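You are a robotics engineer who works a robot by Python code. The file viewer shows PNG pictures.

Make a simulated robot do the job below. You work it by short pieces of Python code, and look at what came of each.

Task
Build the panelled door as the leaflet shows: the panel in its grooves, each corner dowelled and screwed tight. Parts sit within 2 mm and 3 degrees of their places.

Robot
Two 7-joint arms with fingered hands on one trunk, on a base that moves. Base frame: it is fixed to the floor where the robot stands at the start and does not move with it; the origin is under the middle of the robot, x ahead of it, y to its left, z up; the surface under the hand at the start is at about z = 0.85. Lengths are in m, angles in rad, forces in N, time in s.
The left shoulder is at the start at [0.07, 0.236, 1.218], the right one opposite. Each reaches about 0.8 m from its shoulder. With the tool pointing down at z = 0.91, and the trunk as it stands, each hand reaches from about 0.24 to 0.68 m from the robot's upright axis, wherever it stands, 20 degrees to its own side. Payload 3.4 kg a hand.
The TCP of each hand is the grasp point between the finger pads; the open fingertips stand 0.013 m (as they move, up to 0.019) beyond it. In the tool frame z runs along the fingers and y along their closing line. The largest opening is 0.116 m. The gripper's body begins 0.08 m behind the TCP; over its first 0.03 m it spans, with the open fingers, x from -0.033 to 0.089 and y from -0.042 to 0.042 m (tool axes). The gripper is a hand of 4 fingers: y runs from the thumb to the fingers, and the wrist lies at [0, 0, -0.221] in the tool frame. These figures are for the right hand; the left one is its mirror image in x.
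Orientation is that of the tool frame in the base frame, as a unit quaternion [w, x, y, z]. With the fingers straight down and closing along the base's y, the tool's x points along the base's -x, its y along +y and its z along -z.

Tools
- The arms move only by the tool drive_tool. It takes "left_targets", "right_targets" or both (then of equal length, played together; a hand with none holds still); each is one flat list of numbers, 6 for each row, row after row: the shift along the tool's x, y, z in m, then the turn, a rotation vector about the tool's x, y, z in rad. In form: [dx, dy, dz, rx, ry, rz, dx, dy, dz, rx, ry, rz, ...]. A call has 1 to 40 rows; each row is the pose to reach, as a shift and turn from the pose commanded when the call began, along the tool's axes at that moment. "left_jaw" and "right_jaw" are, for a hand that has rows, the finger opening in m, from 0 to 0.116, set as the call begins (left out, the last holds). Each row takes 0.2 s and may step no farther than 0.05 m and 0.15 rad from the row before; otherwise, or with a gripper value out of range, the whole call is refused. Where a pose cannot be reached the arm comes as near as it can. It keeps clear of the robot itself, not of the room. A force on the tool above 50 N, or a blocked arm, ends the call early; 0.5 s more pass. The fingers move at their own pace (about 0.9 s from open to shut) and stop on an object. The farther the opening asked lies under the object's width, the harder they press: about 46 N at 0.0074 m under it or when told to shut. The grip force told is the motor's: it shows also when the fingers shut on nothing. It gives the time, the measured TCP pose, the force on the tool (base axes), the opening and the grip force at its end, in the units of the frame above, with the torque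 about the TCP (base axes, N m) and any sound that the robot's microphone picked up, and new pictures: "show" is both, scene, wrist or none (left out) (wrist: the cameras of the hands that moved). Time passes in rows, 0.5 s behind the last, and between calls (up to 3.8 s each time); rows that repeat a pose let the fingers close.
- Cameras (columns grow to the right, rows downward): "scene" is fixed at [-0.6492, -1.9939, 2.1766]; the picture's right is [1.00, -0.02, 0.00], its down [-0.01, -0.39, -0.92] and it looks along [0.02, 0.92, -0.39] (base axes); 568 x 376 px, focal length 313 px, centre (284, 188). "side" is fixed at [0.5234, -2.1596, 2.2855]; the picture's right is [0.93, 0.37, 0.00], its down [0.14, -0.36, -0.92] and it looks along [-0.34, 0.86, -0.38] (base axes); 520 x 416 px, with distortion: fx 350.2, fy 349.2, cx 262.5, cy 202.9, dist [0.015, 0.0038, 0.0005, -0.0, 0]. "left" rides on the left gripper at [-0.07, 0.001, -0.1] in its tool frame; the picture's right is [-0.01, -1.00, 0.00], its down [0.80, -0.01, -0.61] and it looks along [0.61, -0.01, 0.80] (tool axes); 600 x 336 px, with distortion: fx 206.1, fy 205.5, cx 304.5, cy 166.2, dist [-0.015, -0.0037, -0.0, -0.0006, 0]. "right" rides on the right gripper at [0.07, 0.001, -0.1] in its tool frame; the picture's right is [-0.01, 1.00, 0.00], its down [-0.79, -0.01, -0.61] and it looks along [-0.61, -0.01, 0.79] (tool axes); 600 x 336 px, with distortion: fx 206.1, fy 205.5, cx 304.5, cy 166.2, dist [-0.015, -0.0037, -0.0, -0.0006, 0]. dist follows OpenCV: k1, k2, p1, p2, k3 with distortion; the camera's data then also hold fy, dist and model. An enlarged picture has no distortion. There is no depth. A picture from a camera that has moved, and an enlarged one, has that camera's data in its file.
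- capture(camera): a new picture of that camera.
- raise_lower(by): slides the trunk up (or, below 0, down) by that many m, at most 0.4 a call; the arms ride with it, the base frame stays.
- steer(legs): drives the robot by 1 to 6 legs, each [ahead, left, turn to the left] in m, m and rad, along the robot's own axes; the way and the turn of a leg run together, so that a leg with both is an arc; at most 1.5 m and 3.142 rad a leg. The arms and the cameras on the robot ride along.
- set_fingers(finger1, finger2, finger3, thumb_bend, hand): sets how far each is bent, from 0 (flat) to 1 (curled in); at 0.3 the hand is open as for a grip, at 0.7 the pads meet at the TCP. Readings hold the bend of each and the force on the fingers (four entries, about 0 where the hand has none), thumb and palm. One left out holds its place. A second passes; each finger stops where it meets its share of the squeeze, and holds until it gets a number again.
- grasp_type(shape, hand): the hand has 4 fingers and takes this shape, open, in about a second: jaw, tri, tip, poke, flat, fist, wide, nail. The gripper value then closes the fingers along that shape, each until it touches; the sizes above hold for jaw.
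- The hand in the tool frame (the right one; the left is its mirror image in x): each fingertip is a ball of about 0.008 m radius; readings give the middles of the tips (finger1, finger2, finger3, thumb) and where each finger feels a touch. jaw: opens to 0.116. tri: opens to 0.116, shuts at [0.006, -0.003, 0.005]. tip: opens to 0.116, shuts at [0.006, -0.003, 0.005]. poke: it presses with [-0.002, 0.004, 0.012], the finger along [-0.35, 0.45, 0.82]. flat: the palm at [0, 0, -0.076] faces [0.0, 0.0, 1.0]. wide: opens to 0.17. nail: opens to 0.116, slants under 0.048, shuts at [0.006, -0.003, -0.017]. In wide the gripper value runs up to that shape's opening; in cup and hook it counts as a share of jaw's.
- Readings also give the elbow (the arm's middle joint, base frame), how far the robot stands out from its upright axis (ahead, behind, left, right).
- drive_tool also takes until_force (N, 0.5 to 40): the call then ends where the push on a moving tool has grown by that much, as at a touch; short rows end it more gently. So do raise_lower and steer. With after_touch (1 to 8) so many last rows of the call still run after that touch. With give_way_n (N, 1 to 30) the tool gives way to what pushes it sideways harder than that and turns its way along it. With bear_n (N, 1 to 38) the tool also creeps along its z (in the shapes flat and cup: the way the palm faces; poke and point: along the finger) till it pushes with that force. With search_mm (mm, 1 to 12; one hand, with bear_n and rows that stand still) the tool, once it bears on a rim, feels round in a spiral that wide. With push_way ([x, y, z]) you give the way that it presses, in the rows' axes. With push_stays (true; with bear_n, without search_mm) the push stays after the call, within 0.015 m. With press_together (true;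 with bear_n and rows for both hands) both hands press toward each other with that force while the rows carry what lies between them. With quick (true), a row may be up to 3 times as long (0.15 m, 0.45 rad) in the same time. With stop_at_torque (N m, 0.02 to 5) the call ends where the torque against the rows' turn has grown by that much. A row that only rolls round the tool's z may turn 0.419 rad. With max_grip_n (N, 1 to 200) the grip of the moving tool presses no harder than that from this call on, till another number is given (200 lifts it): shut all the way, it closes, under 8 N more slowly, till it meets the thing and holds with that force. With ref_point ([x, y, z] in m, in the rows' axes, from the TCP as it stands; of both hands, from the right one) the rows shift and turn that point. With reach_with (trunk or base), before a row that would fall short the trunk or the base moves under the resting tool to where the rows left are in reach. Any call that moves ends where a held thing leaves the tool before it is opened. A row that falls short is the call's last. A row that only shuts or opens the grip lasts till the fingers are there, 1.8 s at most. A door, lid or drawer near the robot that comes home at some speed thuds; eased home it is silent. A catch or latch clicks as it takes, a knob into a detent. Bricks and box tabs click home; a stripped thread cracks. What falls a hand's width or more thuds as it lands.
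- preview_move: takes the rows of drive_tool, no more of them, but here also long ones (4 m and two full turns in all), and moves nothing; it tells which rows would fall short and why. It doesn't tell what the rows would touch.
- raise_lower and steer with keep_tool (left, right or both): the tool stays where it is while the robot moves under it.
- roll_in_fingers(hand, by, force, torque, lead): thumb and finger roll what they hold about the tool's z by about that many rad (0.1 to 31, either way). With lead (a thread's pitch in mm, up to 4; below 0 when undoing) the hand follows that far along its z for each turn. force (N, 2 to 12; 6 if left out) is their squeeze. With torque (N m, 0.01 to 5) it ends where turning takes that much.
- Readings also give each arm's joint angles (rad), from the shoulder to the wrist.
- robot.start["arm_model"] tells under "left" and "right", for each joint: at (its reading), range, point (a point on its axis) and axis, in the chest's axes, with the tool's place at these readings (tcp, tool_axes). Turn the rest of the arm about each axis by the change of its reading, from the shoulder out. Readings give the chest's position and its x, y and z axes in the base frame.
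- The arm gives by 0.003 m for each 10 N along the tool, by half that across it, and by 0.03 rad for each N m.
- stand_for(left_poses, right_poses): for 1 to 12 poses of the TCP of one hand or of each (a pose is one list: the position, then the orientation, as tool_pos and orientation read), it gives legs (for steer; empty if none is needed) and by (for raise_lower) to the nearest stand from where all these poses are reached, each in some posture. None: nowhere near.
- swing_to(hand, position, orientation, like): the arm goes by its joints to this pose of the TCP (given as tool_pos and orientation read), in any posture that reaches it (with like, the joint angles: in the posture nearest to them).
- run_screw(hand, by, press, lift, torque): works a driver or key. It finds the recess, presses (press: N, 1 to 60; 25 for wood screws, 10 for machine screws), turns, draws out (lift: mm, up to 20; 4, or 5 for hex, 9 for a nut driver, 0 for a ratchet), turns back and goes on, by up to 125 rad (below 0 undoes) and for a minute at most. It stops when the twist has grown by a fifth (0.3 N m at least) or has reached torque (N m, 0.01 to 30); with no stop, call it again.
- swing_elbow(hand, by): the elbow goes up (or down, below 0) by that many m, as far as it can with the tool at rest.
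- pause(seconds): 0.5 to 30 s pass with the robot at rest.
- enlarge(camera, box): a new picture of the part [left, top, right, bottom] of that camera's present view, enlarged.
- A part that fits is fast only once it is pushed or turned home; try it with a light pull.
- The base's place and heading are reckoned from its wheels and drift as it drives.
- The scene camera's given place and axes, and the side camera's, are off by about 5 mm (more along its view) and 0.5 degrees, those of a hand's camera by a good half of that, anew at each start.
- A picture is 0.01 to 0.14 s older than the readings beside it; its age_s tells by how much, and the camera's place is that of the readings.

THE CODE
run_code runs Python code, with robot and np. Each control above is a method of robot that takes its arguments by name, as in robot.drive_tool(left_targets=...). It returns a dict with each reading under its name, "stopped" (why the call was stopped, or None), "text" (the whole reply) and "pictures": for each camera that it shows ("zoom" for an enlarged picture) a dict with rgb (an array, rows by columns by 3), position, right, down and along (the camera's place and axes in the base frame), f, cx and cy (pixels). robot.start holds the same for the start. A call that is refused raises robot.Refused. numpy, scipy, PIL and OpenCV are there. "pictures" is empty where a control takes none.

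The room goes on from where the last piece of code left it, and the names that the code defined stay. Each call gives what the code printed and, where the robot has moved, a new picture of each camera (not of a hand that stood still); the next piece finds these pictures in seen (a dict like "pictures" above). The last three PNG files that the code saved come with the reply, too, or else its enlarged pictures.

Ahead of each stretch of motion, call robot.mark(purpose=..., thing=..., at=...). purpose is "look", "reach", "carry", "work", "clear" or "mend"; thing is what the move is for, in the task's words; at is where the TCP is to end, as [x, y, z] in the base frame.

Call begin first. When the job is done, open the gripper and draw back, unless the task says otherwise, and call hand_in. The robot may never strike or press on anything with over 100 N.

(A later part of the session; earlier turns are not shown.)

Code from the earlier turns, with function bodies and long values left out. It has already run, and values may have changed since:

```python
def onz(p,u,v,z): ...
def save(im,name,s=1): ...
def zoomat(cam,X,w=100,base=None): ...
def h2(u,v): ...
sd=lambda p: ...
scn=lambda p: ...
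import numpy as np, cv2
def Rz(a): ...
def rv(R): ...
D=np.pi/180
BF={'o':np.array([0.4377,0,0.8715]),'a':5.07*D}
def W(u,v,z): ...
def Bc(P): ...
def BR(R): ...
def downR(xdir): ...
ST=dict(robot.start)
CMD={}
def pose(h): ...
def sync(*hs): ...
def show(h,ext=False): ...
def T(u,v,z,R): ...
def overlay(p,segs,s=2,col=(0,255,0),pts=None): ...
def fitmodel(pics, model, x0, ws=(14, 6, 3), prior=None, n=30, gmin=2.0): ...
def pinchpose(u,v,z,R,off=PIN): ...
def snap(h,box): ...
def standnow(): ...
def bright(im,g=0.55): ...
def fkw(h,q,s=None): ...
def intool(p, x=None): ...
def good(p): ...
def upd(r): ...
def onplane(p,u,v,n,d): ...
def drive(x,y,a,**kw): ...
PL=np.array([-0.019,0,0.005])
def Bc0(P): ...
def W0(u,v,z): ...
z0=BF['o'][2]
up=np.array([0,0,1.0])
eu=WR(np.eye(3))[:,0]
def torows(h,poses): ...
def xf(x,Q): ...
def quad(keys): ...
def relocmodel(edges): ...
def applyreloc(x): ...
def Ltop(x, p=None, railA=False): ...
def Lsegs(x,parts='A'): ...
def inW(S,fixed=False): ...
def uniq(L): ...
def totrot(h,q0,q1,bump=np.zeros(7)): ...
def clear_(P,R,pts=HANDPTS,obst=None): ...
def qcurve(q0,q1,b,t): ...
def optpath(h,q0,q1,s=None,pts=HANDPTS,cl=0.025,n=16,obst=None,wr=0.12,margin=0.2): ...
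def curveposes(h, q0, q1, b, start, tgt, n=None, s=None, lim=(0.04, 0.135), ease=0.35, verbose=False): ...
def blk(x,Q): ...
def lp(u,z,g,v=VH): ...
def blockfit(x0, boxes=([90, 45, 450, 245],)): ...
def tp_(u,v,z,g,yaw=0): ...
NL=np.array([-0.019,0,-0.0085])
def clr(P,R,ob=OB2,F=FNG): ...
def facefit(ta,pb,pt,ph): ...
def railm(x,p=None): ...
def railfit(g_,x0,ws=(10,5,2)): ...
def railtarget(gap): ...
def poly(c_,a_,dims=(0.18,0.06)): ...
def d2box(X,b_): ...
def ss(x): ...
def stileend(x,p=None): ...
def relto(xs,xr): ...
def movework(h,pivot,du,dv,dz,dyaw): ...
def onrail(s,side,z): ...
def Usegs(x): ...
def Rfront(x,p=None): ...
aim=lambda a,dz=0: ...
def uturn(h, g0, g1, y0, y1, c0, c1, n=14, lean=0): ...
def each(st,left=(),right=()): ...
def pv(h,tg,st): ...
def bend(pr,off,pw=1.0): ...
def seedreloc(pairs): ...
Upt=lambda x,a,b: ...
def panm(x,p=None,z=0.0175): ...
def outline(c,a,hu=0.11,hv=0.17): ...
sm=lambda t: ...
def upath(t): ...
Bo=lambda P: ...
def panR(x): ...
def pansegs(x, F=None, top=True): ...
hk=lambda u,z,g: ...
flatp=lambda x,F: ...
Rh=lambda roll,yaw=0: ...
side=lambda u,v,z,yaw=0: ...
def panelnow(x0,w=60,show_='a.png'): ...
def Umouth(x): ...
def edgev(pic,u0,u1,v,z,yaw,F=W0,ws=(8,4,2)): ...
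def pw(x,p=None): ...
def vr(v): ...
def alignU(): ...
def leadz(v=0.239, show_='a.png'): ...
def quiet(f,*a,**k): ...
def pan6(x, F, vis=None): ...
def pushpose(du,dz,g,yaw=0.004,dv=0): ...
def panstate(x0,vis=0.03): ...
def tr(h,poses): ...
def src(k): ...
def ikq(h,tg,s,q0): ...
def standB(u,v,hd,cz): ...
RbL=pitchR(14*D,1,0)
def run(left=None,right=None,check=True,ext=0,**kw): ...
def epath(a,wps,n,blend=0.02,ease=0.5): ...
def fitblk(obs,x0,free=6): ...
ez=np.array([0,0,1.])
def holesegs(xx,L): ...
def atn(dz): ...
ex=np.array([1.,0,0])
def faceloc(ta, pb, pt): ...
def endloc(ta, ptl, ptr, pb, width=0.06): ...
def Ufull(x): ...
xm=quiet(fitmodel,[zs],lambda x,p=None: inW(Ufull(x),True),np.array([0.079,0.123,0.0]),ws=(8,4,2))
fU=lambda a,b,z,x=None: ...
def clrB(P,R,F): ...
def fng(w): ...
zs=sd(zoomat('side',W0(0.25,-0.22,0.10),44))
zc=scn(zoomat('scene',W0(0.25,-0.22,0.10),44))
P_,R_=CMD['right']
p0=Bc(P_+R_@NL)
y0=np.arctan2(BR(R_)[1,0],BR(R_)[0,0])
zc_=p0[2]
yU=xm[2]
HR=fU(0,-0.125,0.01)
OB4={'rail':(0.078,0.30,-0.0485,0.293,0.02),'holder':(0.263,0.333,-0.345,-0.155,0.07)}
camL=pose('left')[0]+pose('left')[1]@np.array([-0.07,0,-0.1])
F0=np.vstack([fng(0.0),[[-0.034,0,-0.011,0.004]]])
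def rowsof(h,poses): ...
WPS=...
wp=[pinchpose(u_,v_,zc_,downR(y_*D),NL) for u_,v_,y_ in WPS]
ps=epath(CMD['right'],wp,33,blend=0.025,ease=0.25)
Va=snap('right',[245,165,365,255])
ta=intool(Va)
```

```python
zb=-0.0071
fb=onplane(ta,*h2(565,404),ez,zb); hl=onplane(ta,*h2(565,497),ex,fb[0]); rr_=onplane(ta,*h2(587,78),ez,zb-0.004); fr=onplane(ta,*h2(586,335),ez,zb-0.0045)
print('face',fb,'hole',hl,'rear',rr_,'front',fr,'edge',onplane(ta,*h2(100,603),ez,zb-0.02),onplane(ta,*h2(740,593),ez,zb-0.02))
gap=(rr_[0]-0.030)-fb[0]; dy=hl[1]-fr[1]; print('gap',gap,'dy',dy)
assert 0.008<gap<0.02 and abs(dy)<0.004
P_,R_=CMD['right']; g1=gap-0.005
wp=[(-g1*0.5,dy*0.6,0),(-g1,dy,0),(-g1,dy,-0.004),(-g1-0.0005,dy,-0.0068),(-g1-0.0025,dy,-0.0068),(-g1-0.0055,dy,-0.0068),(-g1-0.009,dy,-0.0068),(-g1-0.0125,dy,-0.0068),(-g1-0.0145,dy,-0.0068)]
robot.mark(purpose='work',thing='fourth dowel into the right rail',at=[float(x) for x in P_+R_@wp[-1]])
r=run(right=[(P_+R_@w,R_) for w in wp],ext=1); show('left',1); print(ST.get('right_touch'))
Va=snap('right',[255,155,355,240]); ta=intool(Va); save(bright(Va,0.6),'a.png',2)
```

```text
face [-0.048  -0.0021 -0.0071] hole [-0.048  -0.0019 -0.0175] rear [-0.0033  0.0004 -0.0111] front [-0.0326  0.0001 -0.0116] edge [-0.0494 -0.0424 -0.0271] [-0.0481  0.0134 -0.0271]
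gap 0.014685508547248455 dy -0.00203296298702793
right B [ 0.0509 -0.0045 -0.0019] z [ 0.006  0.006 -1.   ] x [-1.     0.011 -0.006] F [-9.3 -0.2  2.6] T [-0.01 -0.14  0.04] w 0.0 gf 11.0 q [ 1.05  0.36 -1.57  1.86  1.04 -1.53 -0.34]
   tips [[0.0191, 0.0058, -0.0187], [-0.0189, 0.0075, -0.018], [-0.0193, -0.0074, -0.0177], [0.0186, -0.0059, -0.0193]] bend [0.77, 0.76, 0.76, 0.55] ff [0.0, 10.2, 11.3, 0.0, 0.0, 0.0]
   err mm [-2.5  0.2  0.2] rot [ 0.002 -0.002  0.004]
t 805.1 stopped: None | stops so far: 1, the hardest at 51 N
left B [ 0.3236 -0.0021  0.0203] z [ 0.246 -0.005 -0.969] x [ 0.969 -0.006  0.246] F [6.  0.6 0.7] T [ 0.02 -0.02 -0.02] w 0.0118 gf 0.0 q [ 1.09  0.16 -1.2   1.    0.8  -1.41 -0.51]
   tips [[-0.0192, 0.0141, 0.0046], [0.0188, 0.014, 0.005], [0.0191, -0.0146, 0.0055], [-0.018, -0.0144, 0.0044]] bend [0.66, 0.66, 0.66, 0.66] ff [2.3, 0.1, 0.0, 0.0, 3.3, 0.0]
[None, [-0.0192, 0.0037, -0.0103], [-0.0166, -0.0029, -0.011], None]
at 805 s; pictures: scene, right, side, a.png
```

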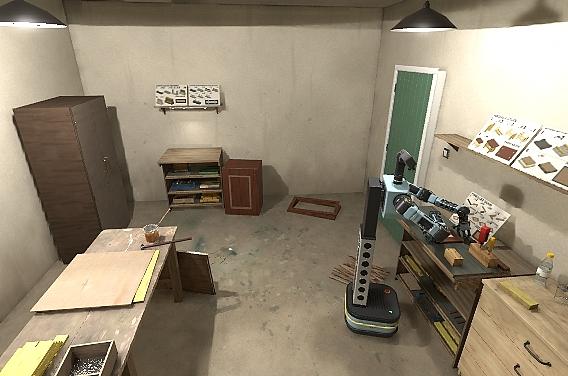

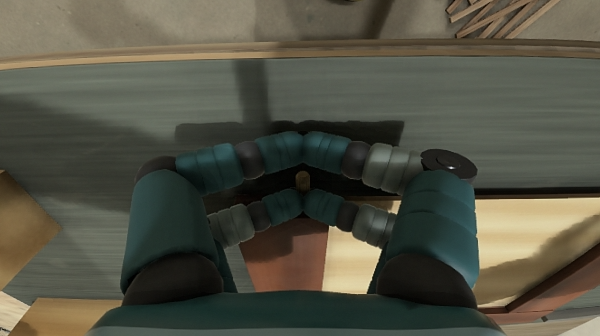

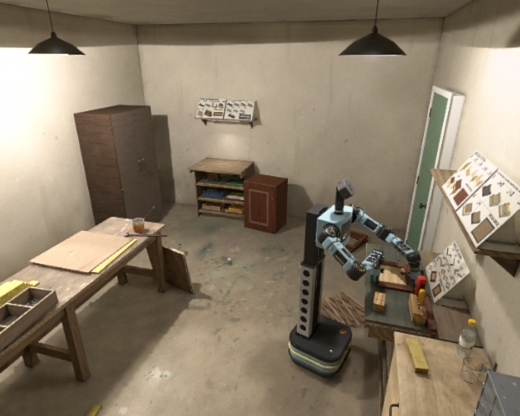

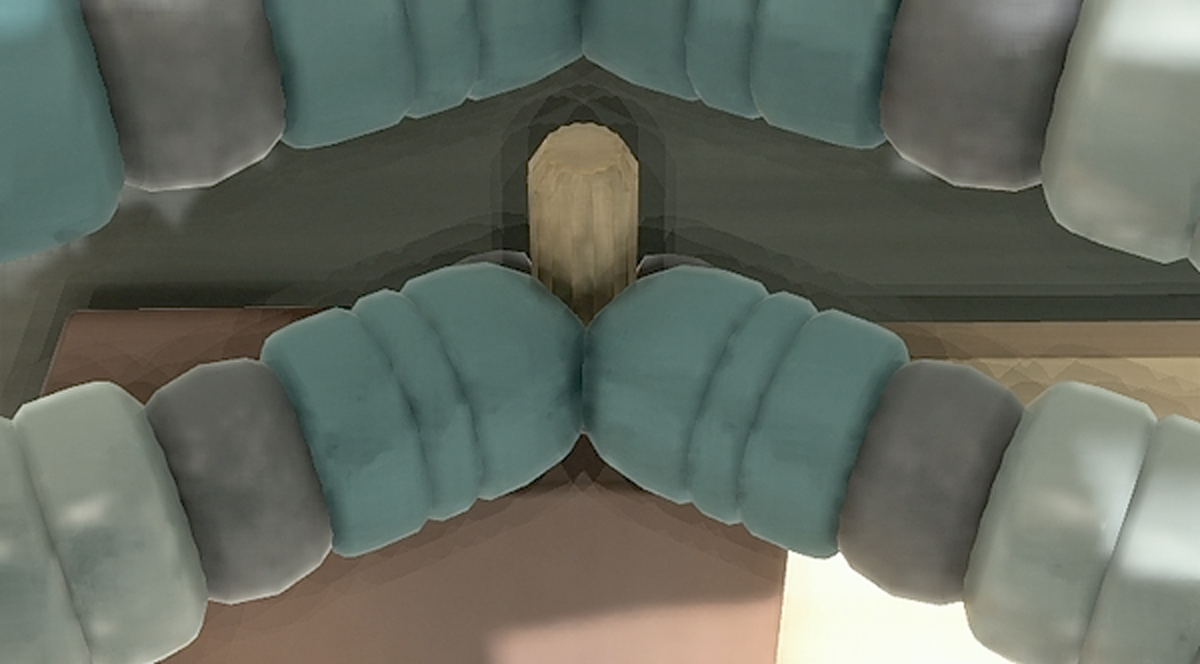

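```python
zb=-0.001
fb=onplane(ta,*h2(250,308),ez,zb); rr_=onplane(ta,*h2(583,148),ez,-0.011); dep=fb[0]+0.0005-(rr_[0]-0.03); print(fb,rr_,'depth',dep)
assert dep>0.0028
P_,R_=CMD['right']; back=rr_[0]+0.019+0.0145+0.002
wp=[(0.001,0,0),(0.003,0,0),(0.012,0,0.001),(0.022,0,0.003),(back,0,0.0055)]
robot.mark(purpose='reach',thing='rear end of the fourth dowel',at=[float(x) for x in P_+R_@wp[-1]])
r=run(right=[(P_+R_@w,R_) for w in wp],right_jaw=0.02,ext=1)
Va=snap('right',[255,165,355,250]); ta=intool(Va); save(bright(Va,0.6),'a.png',2)
```

```text
[-0.0284 -0.0292 -0.001 ] [-0.0021  0.0002 -0.011 ] depth 0.004273035313818924
right B [ 0.021  -0.0019 -0.009 ] z [ 0.004  0.006 -1.   ] x [-1.     0.013 -0.004] F [-0.6 -0.5 -0.1] T [-0.01 -0.03  0.01] w 0.0201 gf 0.0 q [ 1.01  0.39 -1.61  1.96  0.99 -1.53 -0.26]
   tips [[0.0192, 0.0173, -0.0183], [-0.0189, 0.0181, -0.0175], [-0.0188, -0.0182, -0.0163], [0.0188, -0.0174, -0.017]] bend [0.68, 0.68, 0.68, 0.48] ff [0.0, 0.0, 0.0, 0.1, 0.0, 0.0]
   err mm [ 0.9  2.3 -1.3] rot [ 0.002 -0.     0.002]
t 807.5 stopped: None | stops so far: 1, the hardest at 51 N
at 808 s; pictures: scene, right, side, a.png
```

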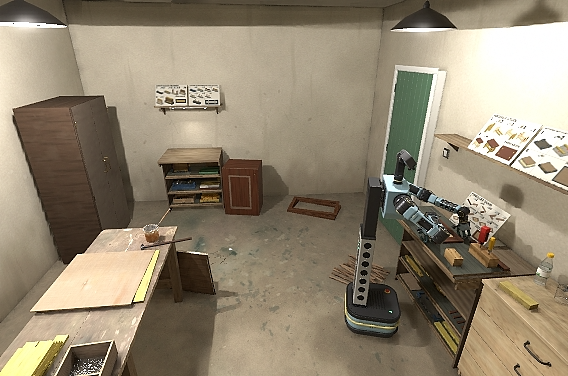

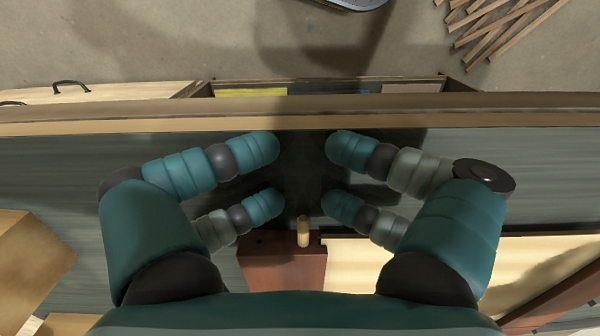

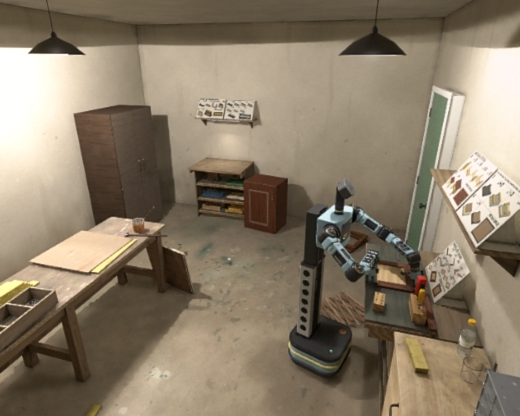

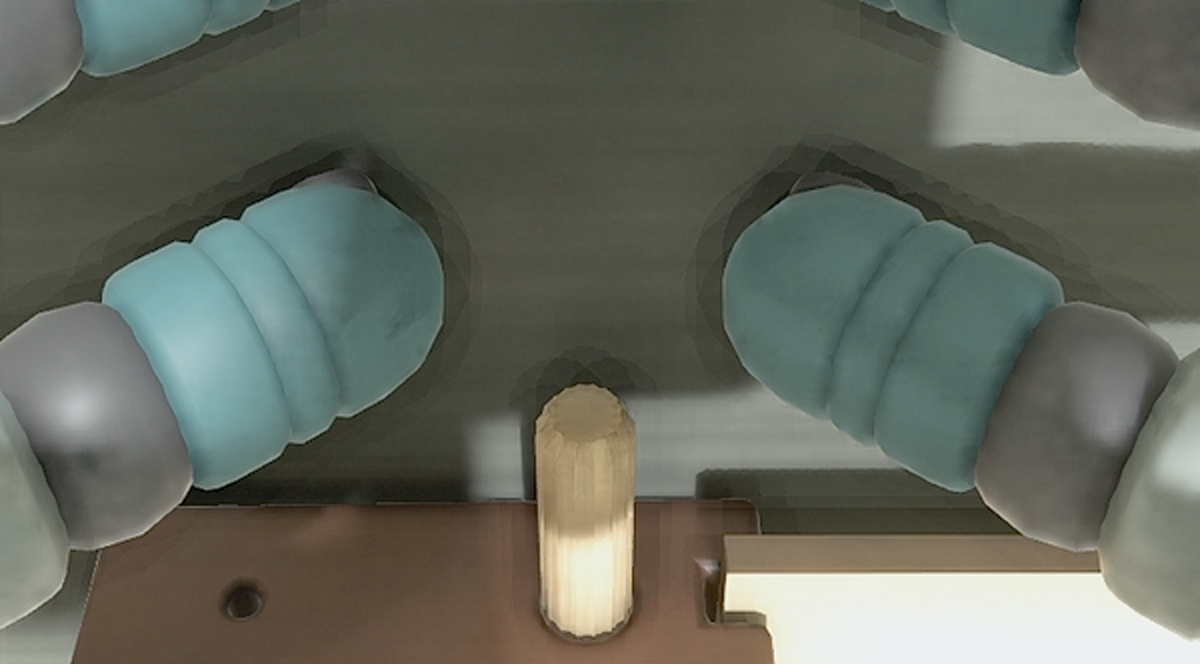

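```python
P_,R_=CMD['right']
r=run(right=[(P_+R_@[0,0,0.0003],R_)]*2,right_jaw=0.0,max_grip_n=200,ext=1)
assert ST['right_grip_width']<0.002
P_,R_=CMD['right']; Pl,Rl=CMD['left']
robot.mark(purpose='work',thing='press the fourth dowel home',at=[float(x) for x in P_+0.022*eu])
n=7
r=run(right=[(P_+R_@[-0.003*(i+1),0,0],R_) for i in range(n)],left=[(Pl-eu*0.004*min(1,max(0,(i-2)/4)),Rl) for i in range(n)],until_force=34)
Vm=snap('right',[255,160,355,245]); save(bright(Vm,0.6),'b.png',2); f0=-(np.array(ST['right_contact_force'])@eu)
if not r['stopped']:
    P_,R_=CMD['right']; Pl,Rl=CMD['left']; n=6
    r=run(right=[(P_+R_@[-0.0028*(i+1),0,0],R_) for i in range(n)],left=[(Pl-eu*0.001*(i+1),Rl) for i in range(n)],until_force=float(37-f0))
Va=snap('right',[255,160,355,245]); ta=intool(Va); save(bright(Va,0.6),'a.png',2)
```

```text
right B [ 0.0204 -0.0034 -0.0103] z [ 0.004  0.006 -1.   ] x [-1.     0.013 -0.004] F [-0.6  0.2 -0.8] T [-0.01  0.01 -0.02] w 0.0 gf 45.8 q [ 1.01  0.4  -1.6   1.96  0.99 -1.53 -0.27]
   tips [[0.019, 0.005, -0.0179], [-0.0192, 0.0047, -0.02], [-0.0185, -0.004, -0.0184], [0.0189, -0.0046, -0.0187]] bend [0.77, 0.78, 0.77, 0.57] ff [0.0, 0.0, 0.0, 0.1, 0.0, 0.1]
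   err mm [ 0.3  0.8 -2.3] rot [ 0.002 -0.     0.002]
t 809.2 stopped: None | stops so far: 1, the hardest at 51 N
left B [ 0.3243 -0.0031  0.0217] z [ 0.252 -0.001 -0.968] x [ 0.968 -0.     0.252] F [16.5  0.5  0.5] T [ 0.04 -0.02 -0.05] w 0.0119 gf 0.1 q [ 1.09  0.16 -1.2   1.01  0.8  -1.41 -0.5 ]
   err mm [4.9 1.1 1.8] rot [-0.001 -0.011  0.01 ]
right B [ 0.0368 -0.003  -0.0077] z [ 0.008  0.006 -1.   ] x [-1.     0.013 -0.008] F [-19.8  -1.8   2.4] T [-0.   -0.41 -0.06] w 0.0 gf 46.3 q [ 1.02  0.38 -1.59  1.9   1.01 -1.52 -0.3 ]
   err mm [-4.3  1.5  0.3] rot [ 0.002 -0.004  0.002]
t 811.2 stopped: None | stops so far: 1, the hardest at 51 N
left B [ 0.3266 -0.0013  0.0209] z [ 0.252 -0.003 -0.968] x [ 0.968 -0.     0.252] F [ 8.9 -0.6  0.8] T [ 0.   -0.06 -0.12] w 0.0128 gf 0.1 q [ 1.09  0.16 -1.2   1.01  0.79 -1.41 -0.5 ]
   err mm [13.1  3.   1. ] rot [-0.003 -0.01   0.009]
right B [ 0.0429 -0.0034 -0.0094] z [ 0.016  0.007 -1.   ] x [-1.     0.005 -0.016] F [-7.7 -0.5  1.8] T [ 0.02 -0.17  0.01] w 0.0 gf 46.1 q [ 1.02  0.37 -1.58  1.89  1.   -1.52 -0.32]
   err mm [-14.9   1.3  -1.5] rot [ 0.003 -0.012  0.01 ]
t 813.1 stopped: stopped in row 6 (right hand): the force on the tool changed by as much as was asked; the commanded pose now lies on the row's line, as far along as the tool got | stops so far: 1, the hardest at 51 N
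at 813 s; pictures: scene, right, left, side, b.png, a.png
```

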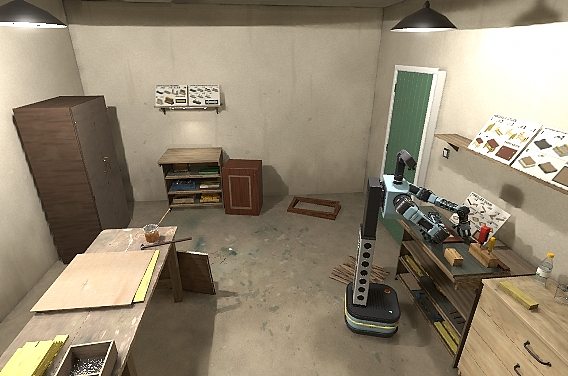

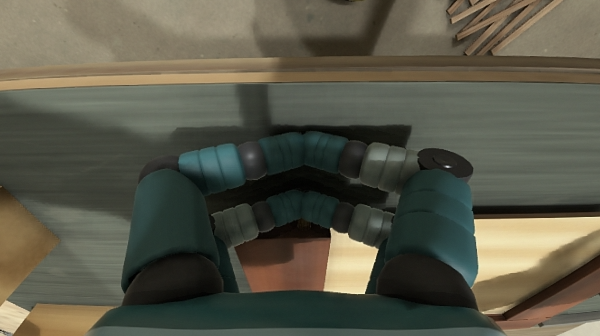

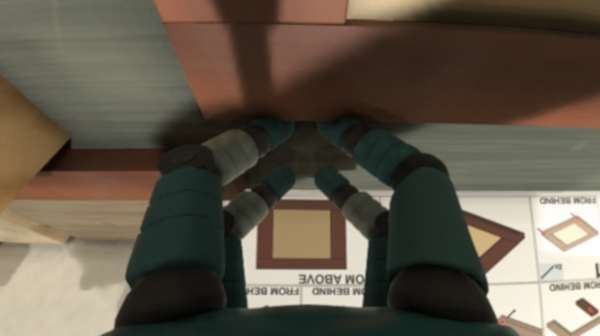

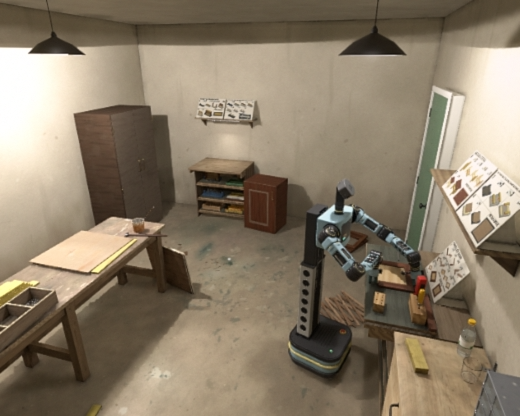

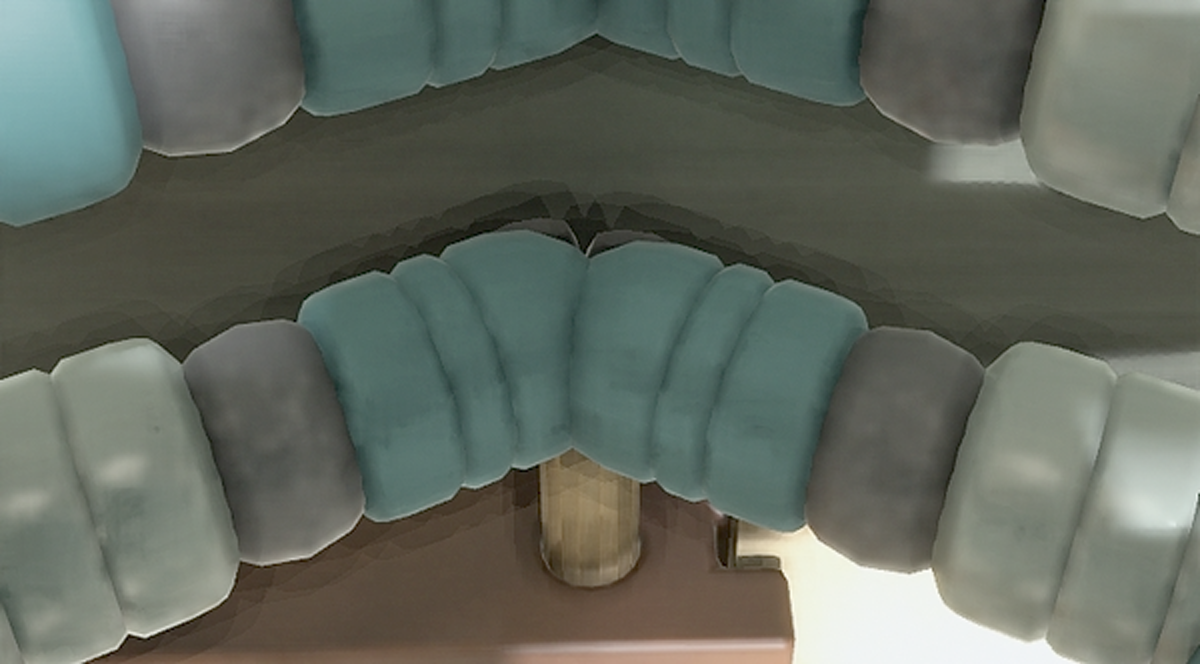

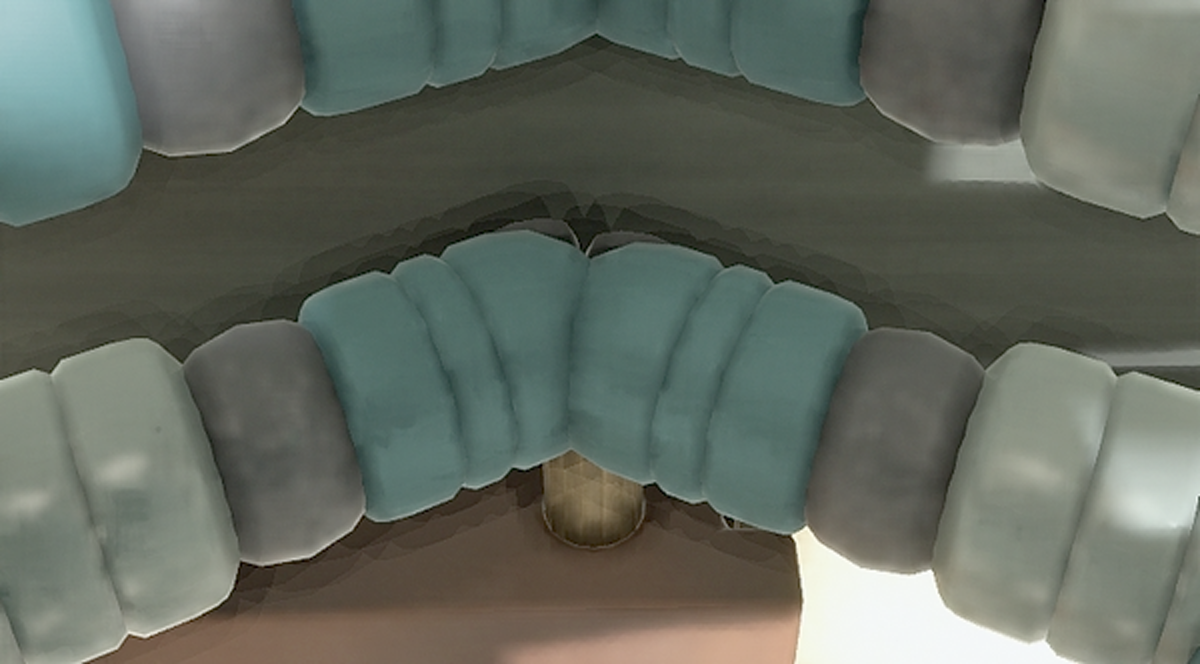

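```python
sync(); P_,R_=CMD['right']; Pl,Rl=CMD['left']
robot.mark(purpose='clear',thing='fourth dowel',at=[float(x) for x in P_-0.02*eu+0.018*up])
r=run(right=[(P_+R_@w,R_) for w in([0.005,0,0],[0.013,0,-0.005],[0.02,0,-0.018])],left=[(Pl+w[0]*eu+w[1]*up,Rl) for w in ((0.003,0),(0.005,0.006),(0.006,0.022))],right_jaw=0.024,max_grip_n=15)
Va=snap('right',[245,170,345,245]); ta=intool(Va); save(bright(Va,0.6),'a.png',2)
zs=sd(zoomat('side',W0(0.36,-0.21,0.01),70)); save(zs,'b.png',2)
Vl=snap('left',[20,100,280,246]); save(bright(Vl,0.7),'c.png',2)
```

```text
left B [ 0.3295 -0.0012  0.0404] z [ 0.246 -0.003 -0.969] x [ 0.969 -0.002  0.246] F [ 0.2  0.8 -0.4] T [0.01 0.03 0.  ] w 0.0128 gf 0.1 q [ 1.12  0.16 -1.18  1.01  0.82 -1.45 -0.52]
   err mm [-3.1  0.1 -2.5] rot [ 0.001  0.006 -0.002]
right B [ 0.0244 -0.0029  0.0084] z [ 0.006  0.008 -1.   ] x [-1.     0.013 -0.006] F [ 1.1 -1.   0.3] T [-0.01  0.   -0.04] w 0.0233 gf 0.1 q [ 1.03  0.4  -1.57  1.98  1.02 -1.57 -0.26]
   err mm [1.8 0.5 0.1] rot [ 0.001  0.01  -0.008]
t 814.3 stopped: None | stops so far: 1, the hardest at 51 N
at 814 s; pictures: scene, right, left, side, a.png, b.png, c.png
```

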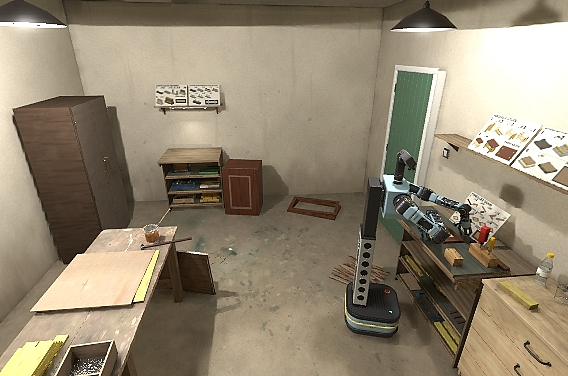

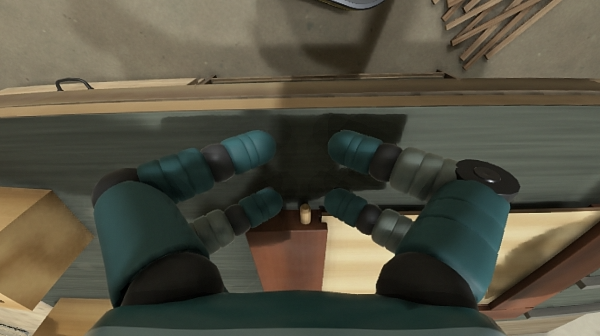

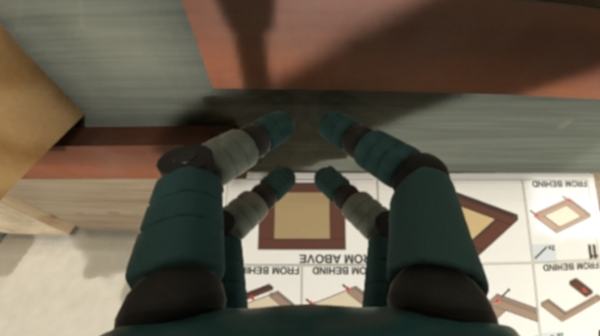

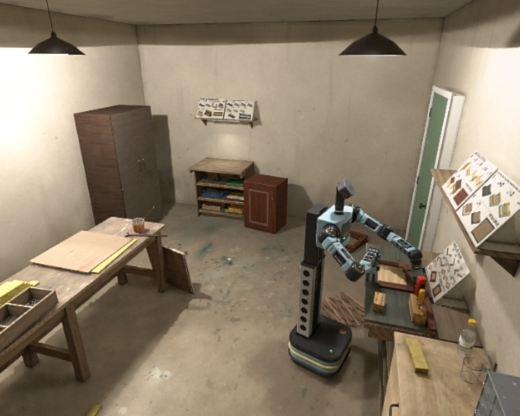

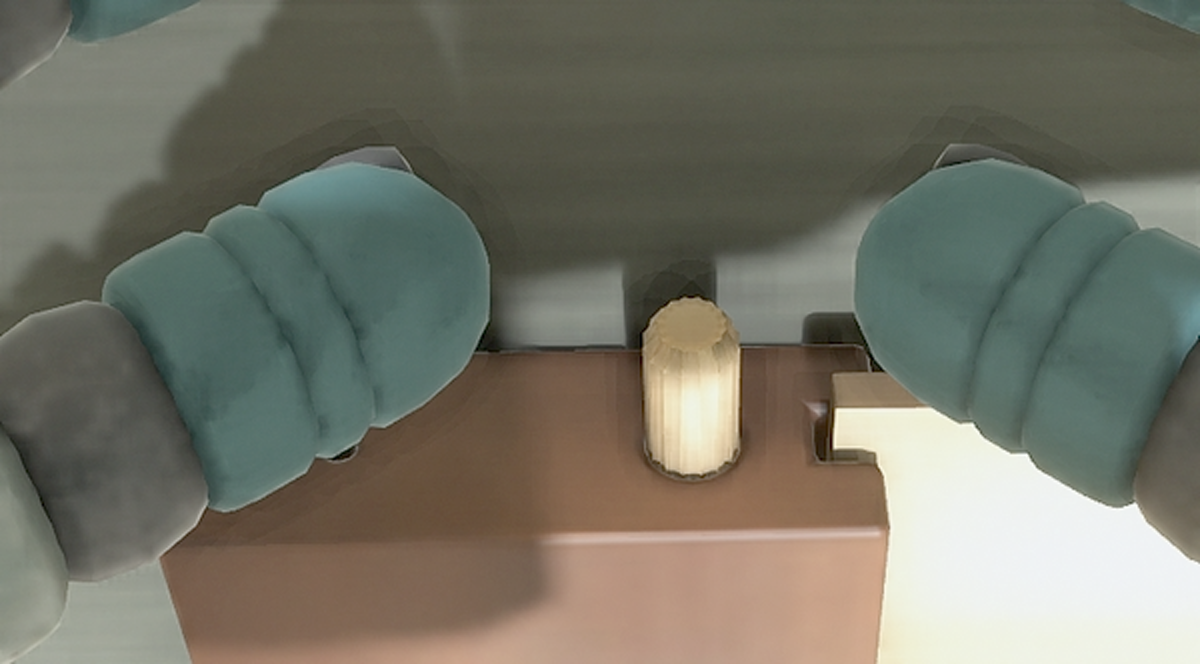

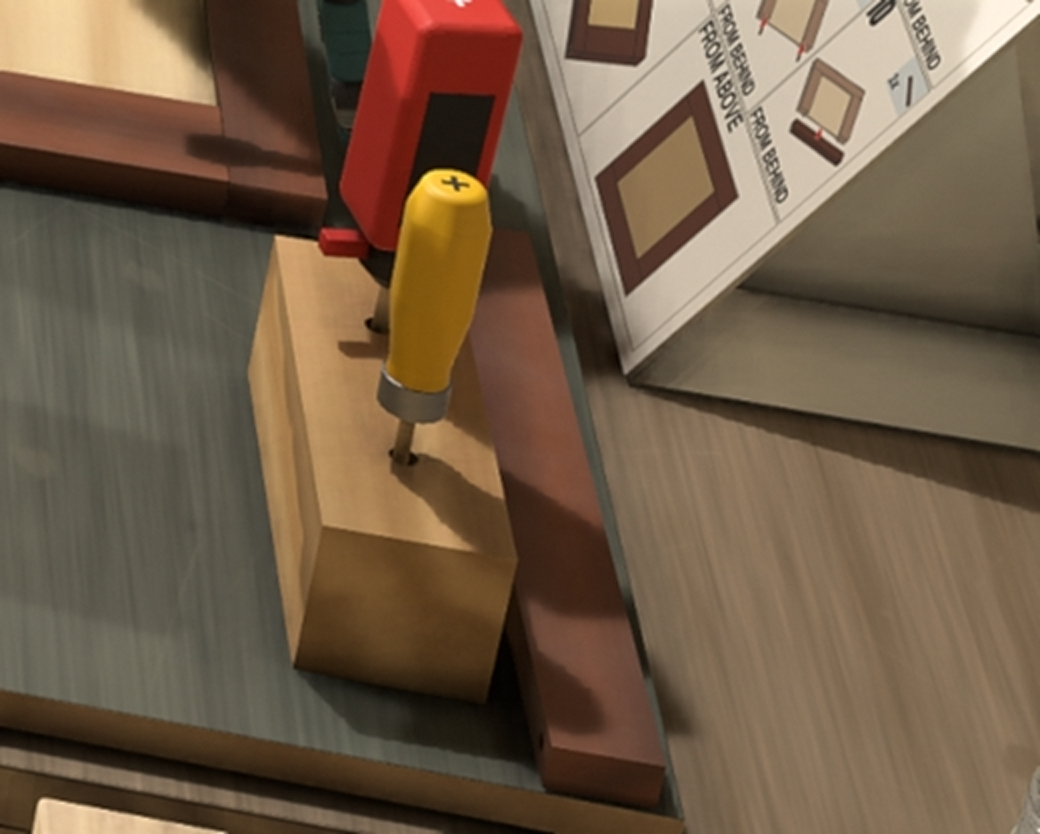

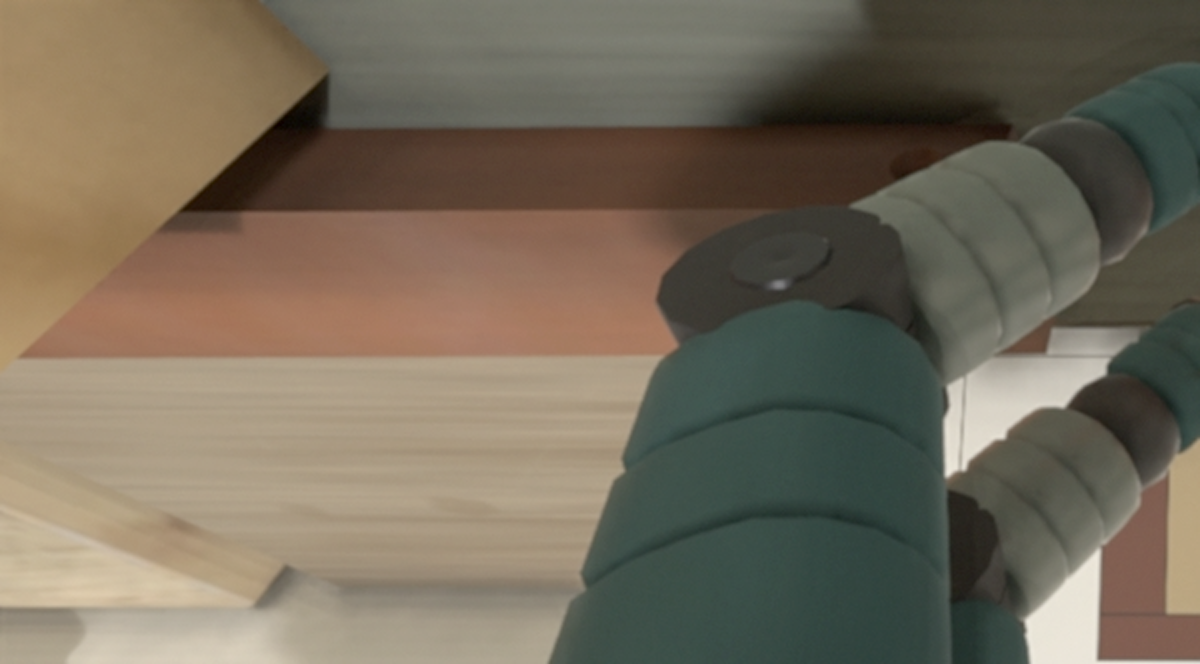

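```python
zb=0.0088; hl=onplane(ta,*h2(692,443),ez,zb-0.01); rr_=onplane(ta,*h2(692,323),ez,zb-0.01); print('dowel out',rr_[0]-hl[0])
cs=[Bc0(onz(zs,*h2(*p_),z0+0.02)) for p_ in((528,231),(665,768),(549,747))]; print(cs)
ysB=np.arctan2(*(cs[0]-cs[1])[1::-1])-np.pi/2; cB=(cs[0]+cs[1])/2-Rz(ysB)@[0.02,0,0]; print('stile B centre',cB,np.degrees(ysB))
sn=standnow(); print('base B',Bc(np.array([sn[0],sn[1],z0])),np.degrees(sn[2]-BF['a']))
gB=cB+Rz(ysB)@[0,0.137,0]; tB=T(gB[0],gB[1],0.0155,downR(np.pi/2+ysB)); print(gB)
qn=np.array(ST['right_joint angles']); qn[6]=0.4
for hd in (10,14,18,22):
    st=standB(-0.277,0.10,hd,sn[3]); r_=ikq('right',tB,st,qn); P,R,ps_=fkw('right',r_[2],st)
    r2=ikq('right',T(0.37,0.05,0.04,downR(np.pi/2)),st,qn); r3=ikq('right',T(0.035,0.124,0.0155,downR(np.pi/2)),st,qn+[0,0,0,0,0,0,1.2])
    print(hd,r_[:3],'elbow',Bc(ps_[3]).round(3),'| v=.05 q4',r2[0],r2[2][3],'| front',r3[:3])
```

```text
dowel out 0.01531475416235506
[array([ 0.3824, -0.0467,  0.02  ]), array([ 0.3882, -0.3882,  0.02  ]), array([ 0.3478, -0.3886,  0.02  ])]
stile B centre [ 0.3653 -0.2178  0.02  ] 0.9755608137220697
base B [-0.2837  0.0994  0.    ] -16.44909113340273
[ 0.3629 -0.0808  0.02  ]
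10 (True, 0.67, array([ 1.28,  0.54, -1.52,  0.84,  1.45, -1.33,  0.47])) elbow [ 0.089 -0.192  0.31 ] | v=.05 q4 True 0.46 | front (True, 0.45, array([ 1.28,  0.45, -1.79,  2.06,  1.17, -1.4 ,  1.85]))
14 (True, 0.68, array([ 1.27,  0.7 , -1.52,  0.99,  1.46, -1.32,  0.53])) elbow [ 0.097 -0.208  0.314] | v=.05 q4 True 0.74 | front (True, 0.39, array([ 1.26,  0.54, -1.78,  2.12,  1.14, -1.41,  1.89]))
18 (True, 0.69, array([ 1.25,  0.85, -1.51,  1.11,  1.46, -1.31,  0.57])) elbow [ 0.103 -0.22   0.318] | v=.05 q4 True 0.92 | front (True, 0.33, array([ 1.23,  0.63, -1.77,  2.18,  1.12, -1.42,  1.93]))
22 (True, 0.7, array([ 1.21,  0.99, -1.48,  1.21,  1.46, -1.3 ,  0.6 ])) elbow [ 0.108 -0.228  0.321] | v=.05 q4 True 1.06 | front (True, 0.27, array([ 1.2 ,  0.72, -1.75,  2.24,  1.08, -1.43,  1.97]))
at 814 s; pictures: none, as the robot has not moved
```

```python
P_,R_=CMD['right']; Pl,Rl=CMD['left']
S4=standB(-0.28,0.10,17,sn[3])
pr_=epath(CMD['right'],[(P_+0.04*up,R_@Rz(0.2)),T(0.08,-0.07,0.10,downR(115*D))],9,blend=0.03,ease=0.3)
pl_=epath(CMD['left'],[(Pl+0.02*up,Rl),pinchpose(0.312,0.124,0.065,RbL,PL)],9,blend=0.02); torows('right',pr_)
robot.mark(purpose='reach',thing='second stile',at=[float(x) for x in tB[0]])
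r=run(left=pl_,right=pr_,right_jaw=0.06)
r=upd(robot.grasp_type(shape='jaw',hand='right'))
r=drive(S4[0],S4[1],S4[2]-1*D); show('left'); show('right')
Vx=snap('right',[0,0,600,336]); save(Vx,'a.png',2); Vl=snap('left',[0,0,600,336]); save(Vl,'b.png',2)
```

```text
right max step 0.02 0.144
left B [0.327  0.1217 0.0734] z [ 0.233 -0.002 -0.973] x [ 0.973 -0.     0.233] F [0.3 0.6 0.3] T [ 0.01  0.04 -0.03] w 0.0129 gf 0.0 q [ 1.03  0.59 -1.07  1.48  0.91 -1.57 -0.56]
   err mm [-2.2 -2.3 -1. ] rot [-0.002  0.01  -0.001]
right B [ 0.0837 -0.0683  0.1025] z [-0.016 -0.001 -1.   ] x [-0.416  0.909  0.005] F [ 0.7 -0.1  0.4] T [ 0.02 -0.    0.02] w 0.0599 gf 0.0 q [ 1.13  0.49 -1.29  1.93  1.23 -1.77  0.63]
   err mm [3.7 1.7 2.5] rot [-0.001  0.016 -0.007]
t 817.3 stopped: None | stops so far: 1, the hardest at 51 N
base [0.1514, 0.0719, 0.363] stopped None stops so far: 1, the hardest at 51 N
left B [0.2236 0.4442 0.0736] z [ 0.197  0.123 -0.973] x [0.824 0.517 0.232] F [ 0.5 -0.  -0.4] T [-0.02  0.02  0.02] w 0.0129 gf 0.1 q [ 1.03  0.59 -1.07  1.48  0.91 -1.57 -0.56]
right B [0.1196 0.1514 0.1018] z [-0.01  -0.011 -1.   ] x [-0.837  0.548  0.002] F [-0.1  0.   0.2] T [-0.03  0.05 -0.03] w 0.116 gf 0.1 q [ 1.13  0.49 -1.29  1.93  1.23 -1.77  0.63]
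at 820 s; pictures: scene, right, left, side, a.png, b.png
```

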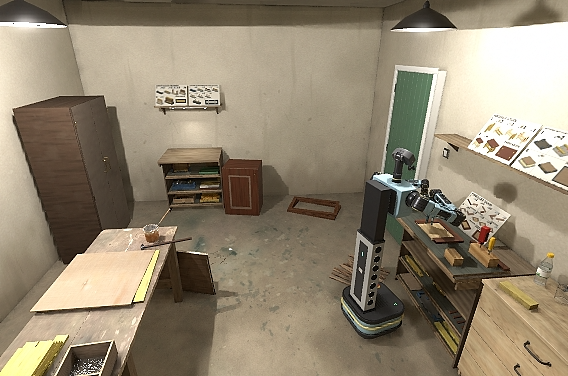

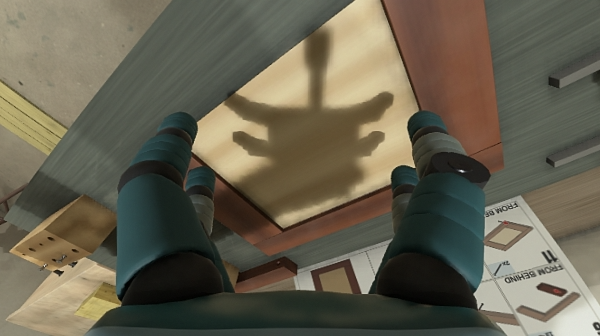

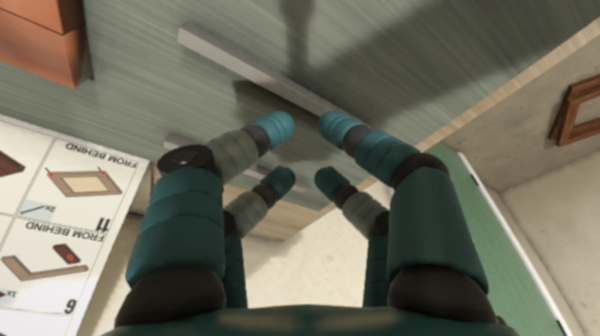

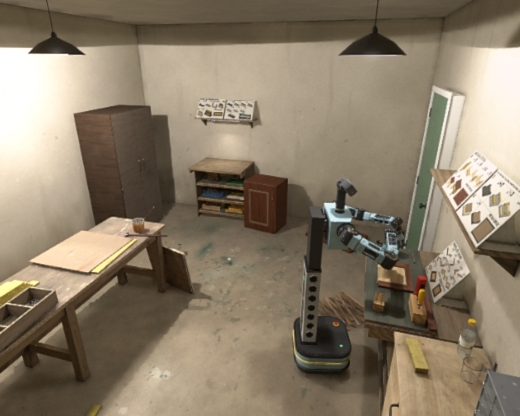

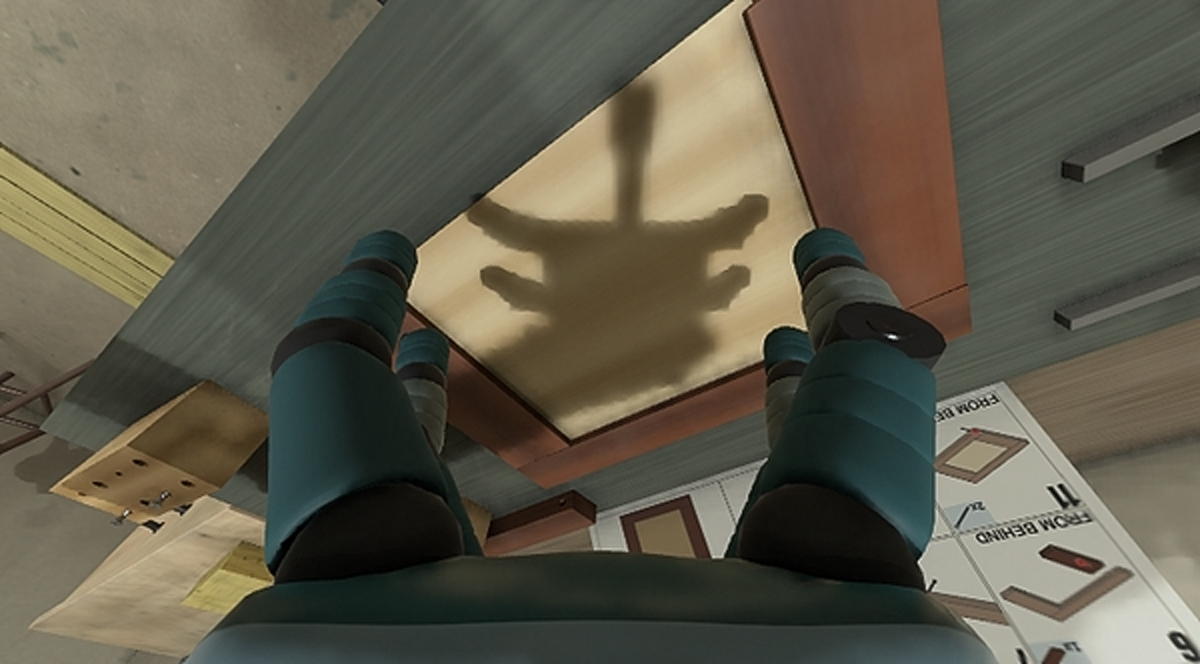

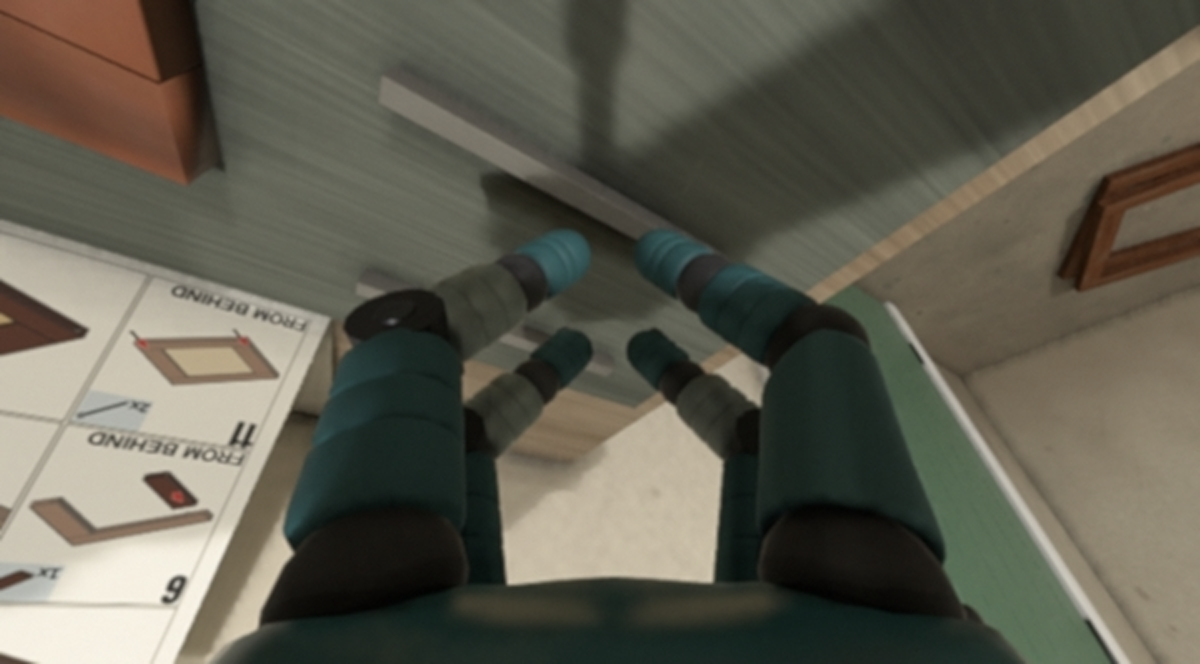

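```python
def doorfit():
    global xm
    zs=sd(zoomat('side',W0(0.18,0.10,0.02),90))
    xm=quiet(fitmodel,[zs],lambda x,p=None: inW(Ufull(x),True),np.array(xm),ws=(8,4,2)); print('mouth',xm.round(4)); save(overlay(zs,inW(Ufull(xm),True),2),'a.png')
doorfit(); gx=good(Vx)
pairs=[(fU(0.22,0.17,0.02),onz(gx,*h2(971,331),z0+0.02)),(fU(0.22,-0.17,0.02),onz(gx,*h2(545,489),z0+0.02)),(fU(0.18,-0.11,0.02),onz(gx,*h2(571,443),z0+0.02)),(fU(0,0.11,0.02),onz(gx,*h2(746,11),z0+0.02))]
for Q,X in pairs: print(Q.round(4),Bc(X))
x=seedreloc(pairs); E=Ufull(xm)
x=fitmodel([gx],relocmodel(E),x,ws=(6,3,2)); save(overlay(gx,relocmodel(E)(x),2),'b.png'); applyreloc(x)
sn=standnow(); print('base B',Bc(np.array([sn[0],sn[1],z0])),np.degrees(sn[2]-BF['a'])); sync(); show('right')
Rg=downR(np.pi/2+ysB)
ps=epath(CMD['right'],[T(0.30,-0.02,0.085,downR(98*D)),T(gB[0]-0.004,gB[1]+0.004,0.065,Rg),T(gB[0],gB[1],0.045,Rg)],13,blend=0.03,ease=0.5); torows('right',ps)
print(robot.preview_move(right_targets=rowsof('right',ps+[T(gB[0],gB[1],0.0155,Rg),T(0.36,0.06,0.0155,Rg)]))['text'][:200])
```

```text
mouth [ 0.0823  0.1256 -0.0102]
[0.304  0.2933 0.02  ] [0.2978 0.3009 0.02  ]
[ 0.3006 -0.0467  0.02  ] [ 0.3005 -0.0387  0.02  ]
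[0.2612 0.0138 0.02  ] [0.2568 0.0248 0.02  ]
[0.0834 0.2356 0.02  ] [0.0794 0.2407 0.02  ]
seed [0.0006 0.0074 0.013 ] 0.0026
fit [0.0033 0.0058 0.0213] n 166 inl 157 med 0.27
BF [ 0.4371 -0.003   0.8715] 6.097032822787922
base B [-0.2762  0.1049  0.    ] 14.70133514046096
right B [0.1237 0.1473 0.1018] z [-0.01  -0.011 -1.   ] x [-0.825  0.566  0.002] F [-0.1  0.   0.2] T [-0.02  0.05 -0.03] w 0.116 gf 0.1 q [ 1.13  0.49 -1.29  1.93  1.23 -1.77  0.63]
right max step 0.032 0.11
every row is in reach
right fingertips at the last pose, as now bent (base frame): [[0.852, 0.123, 0.883], [0.856, 0.086, 0.883], [0.725, 0.069, 0.883], [0.721, 0.107, 0.883]]
at 820 s; pictures: scene, side, a.png, b.png
```

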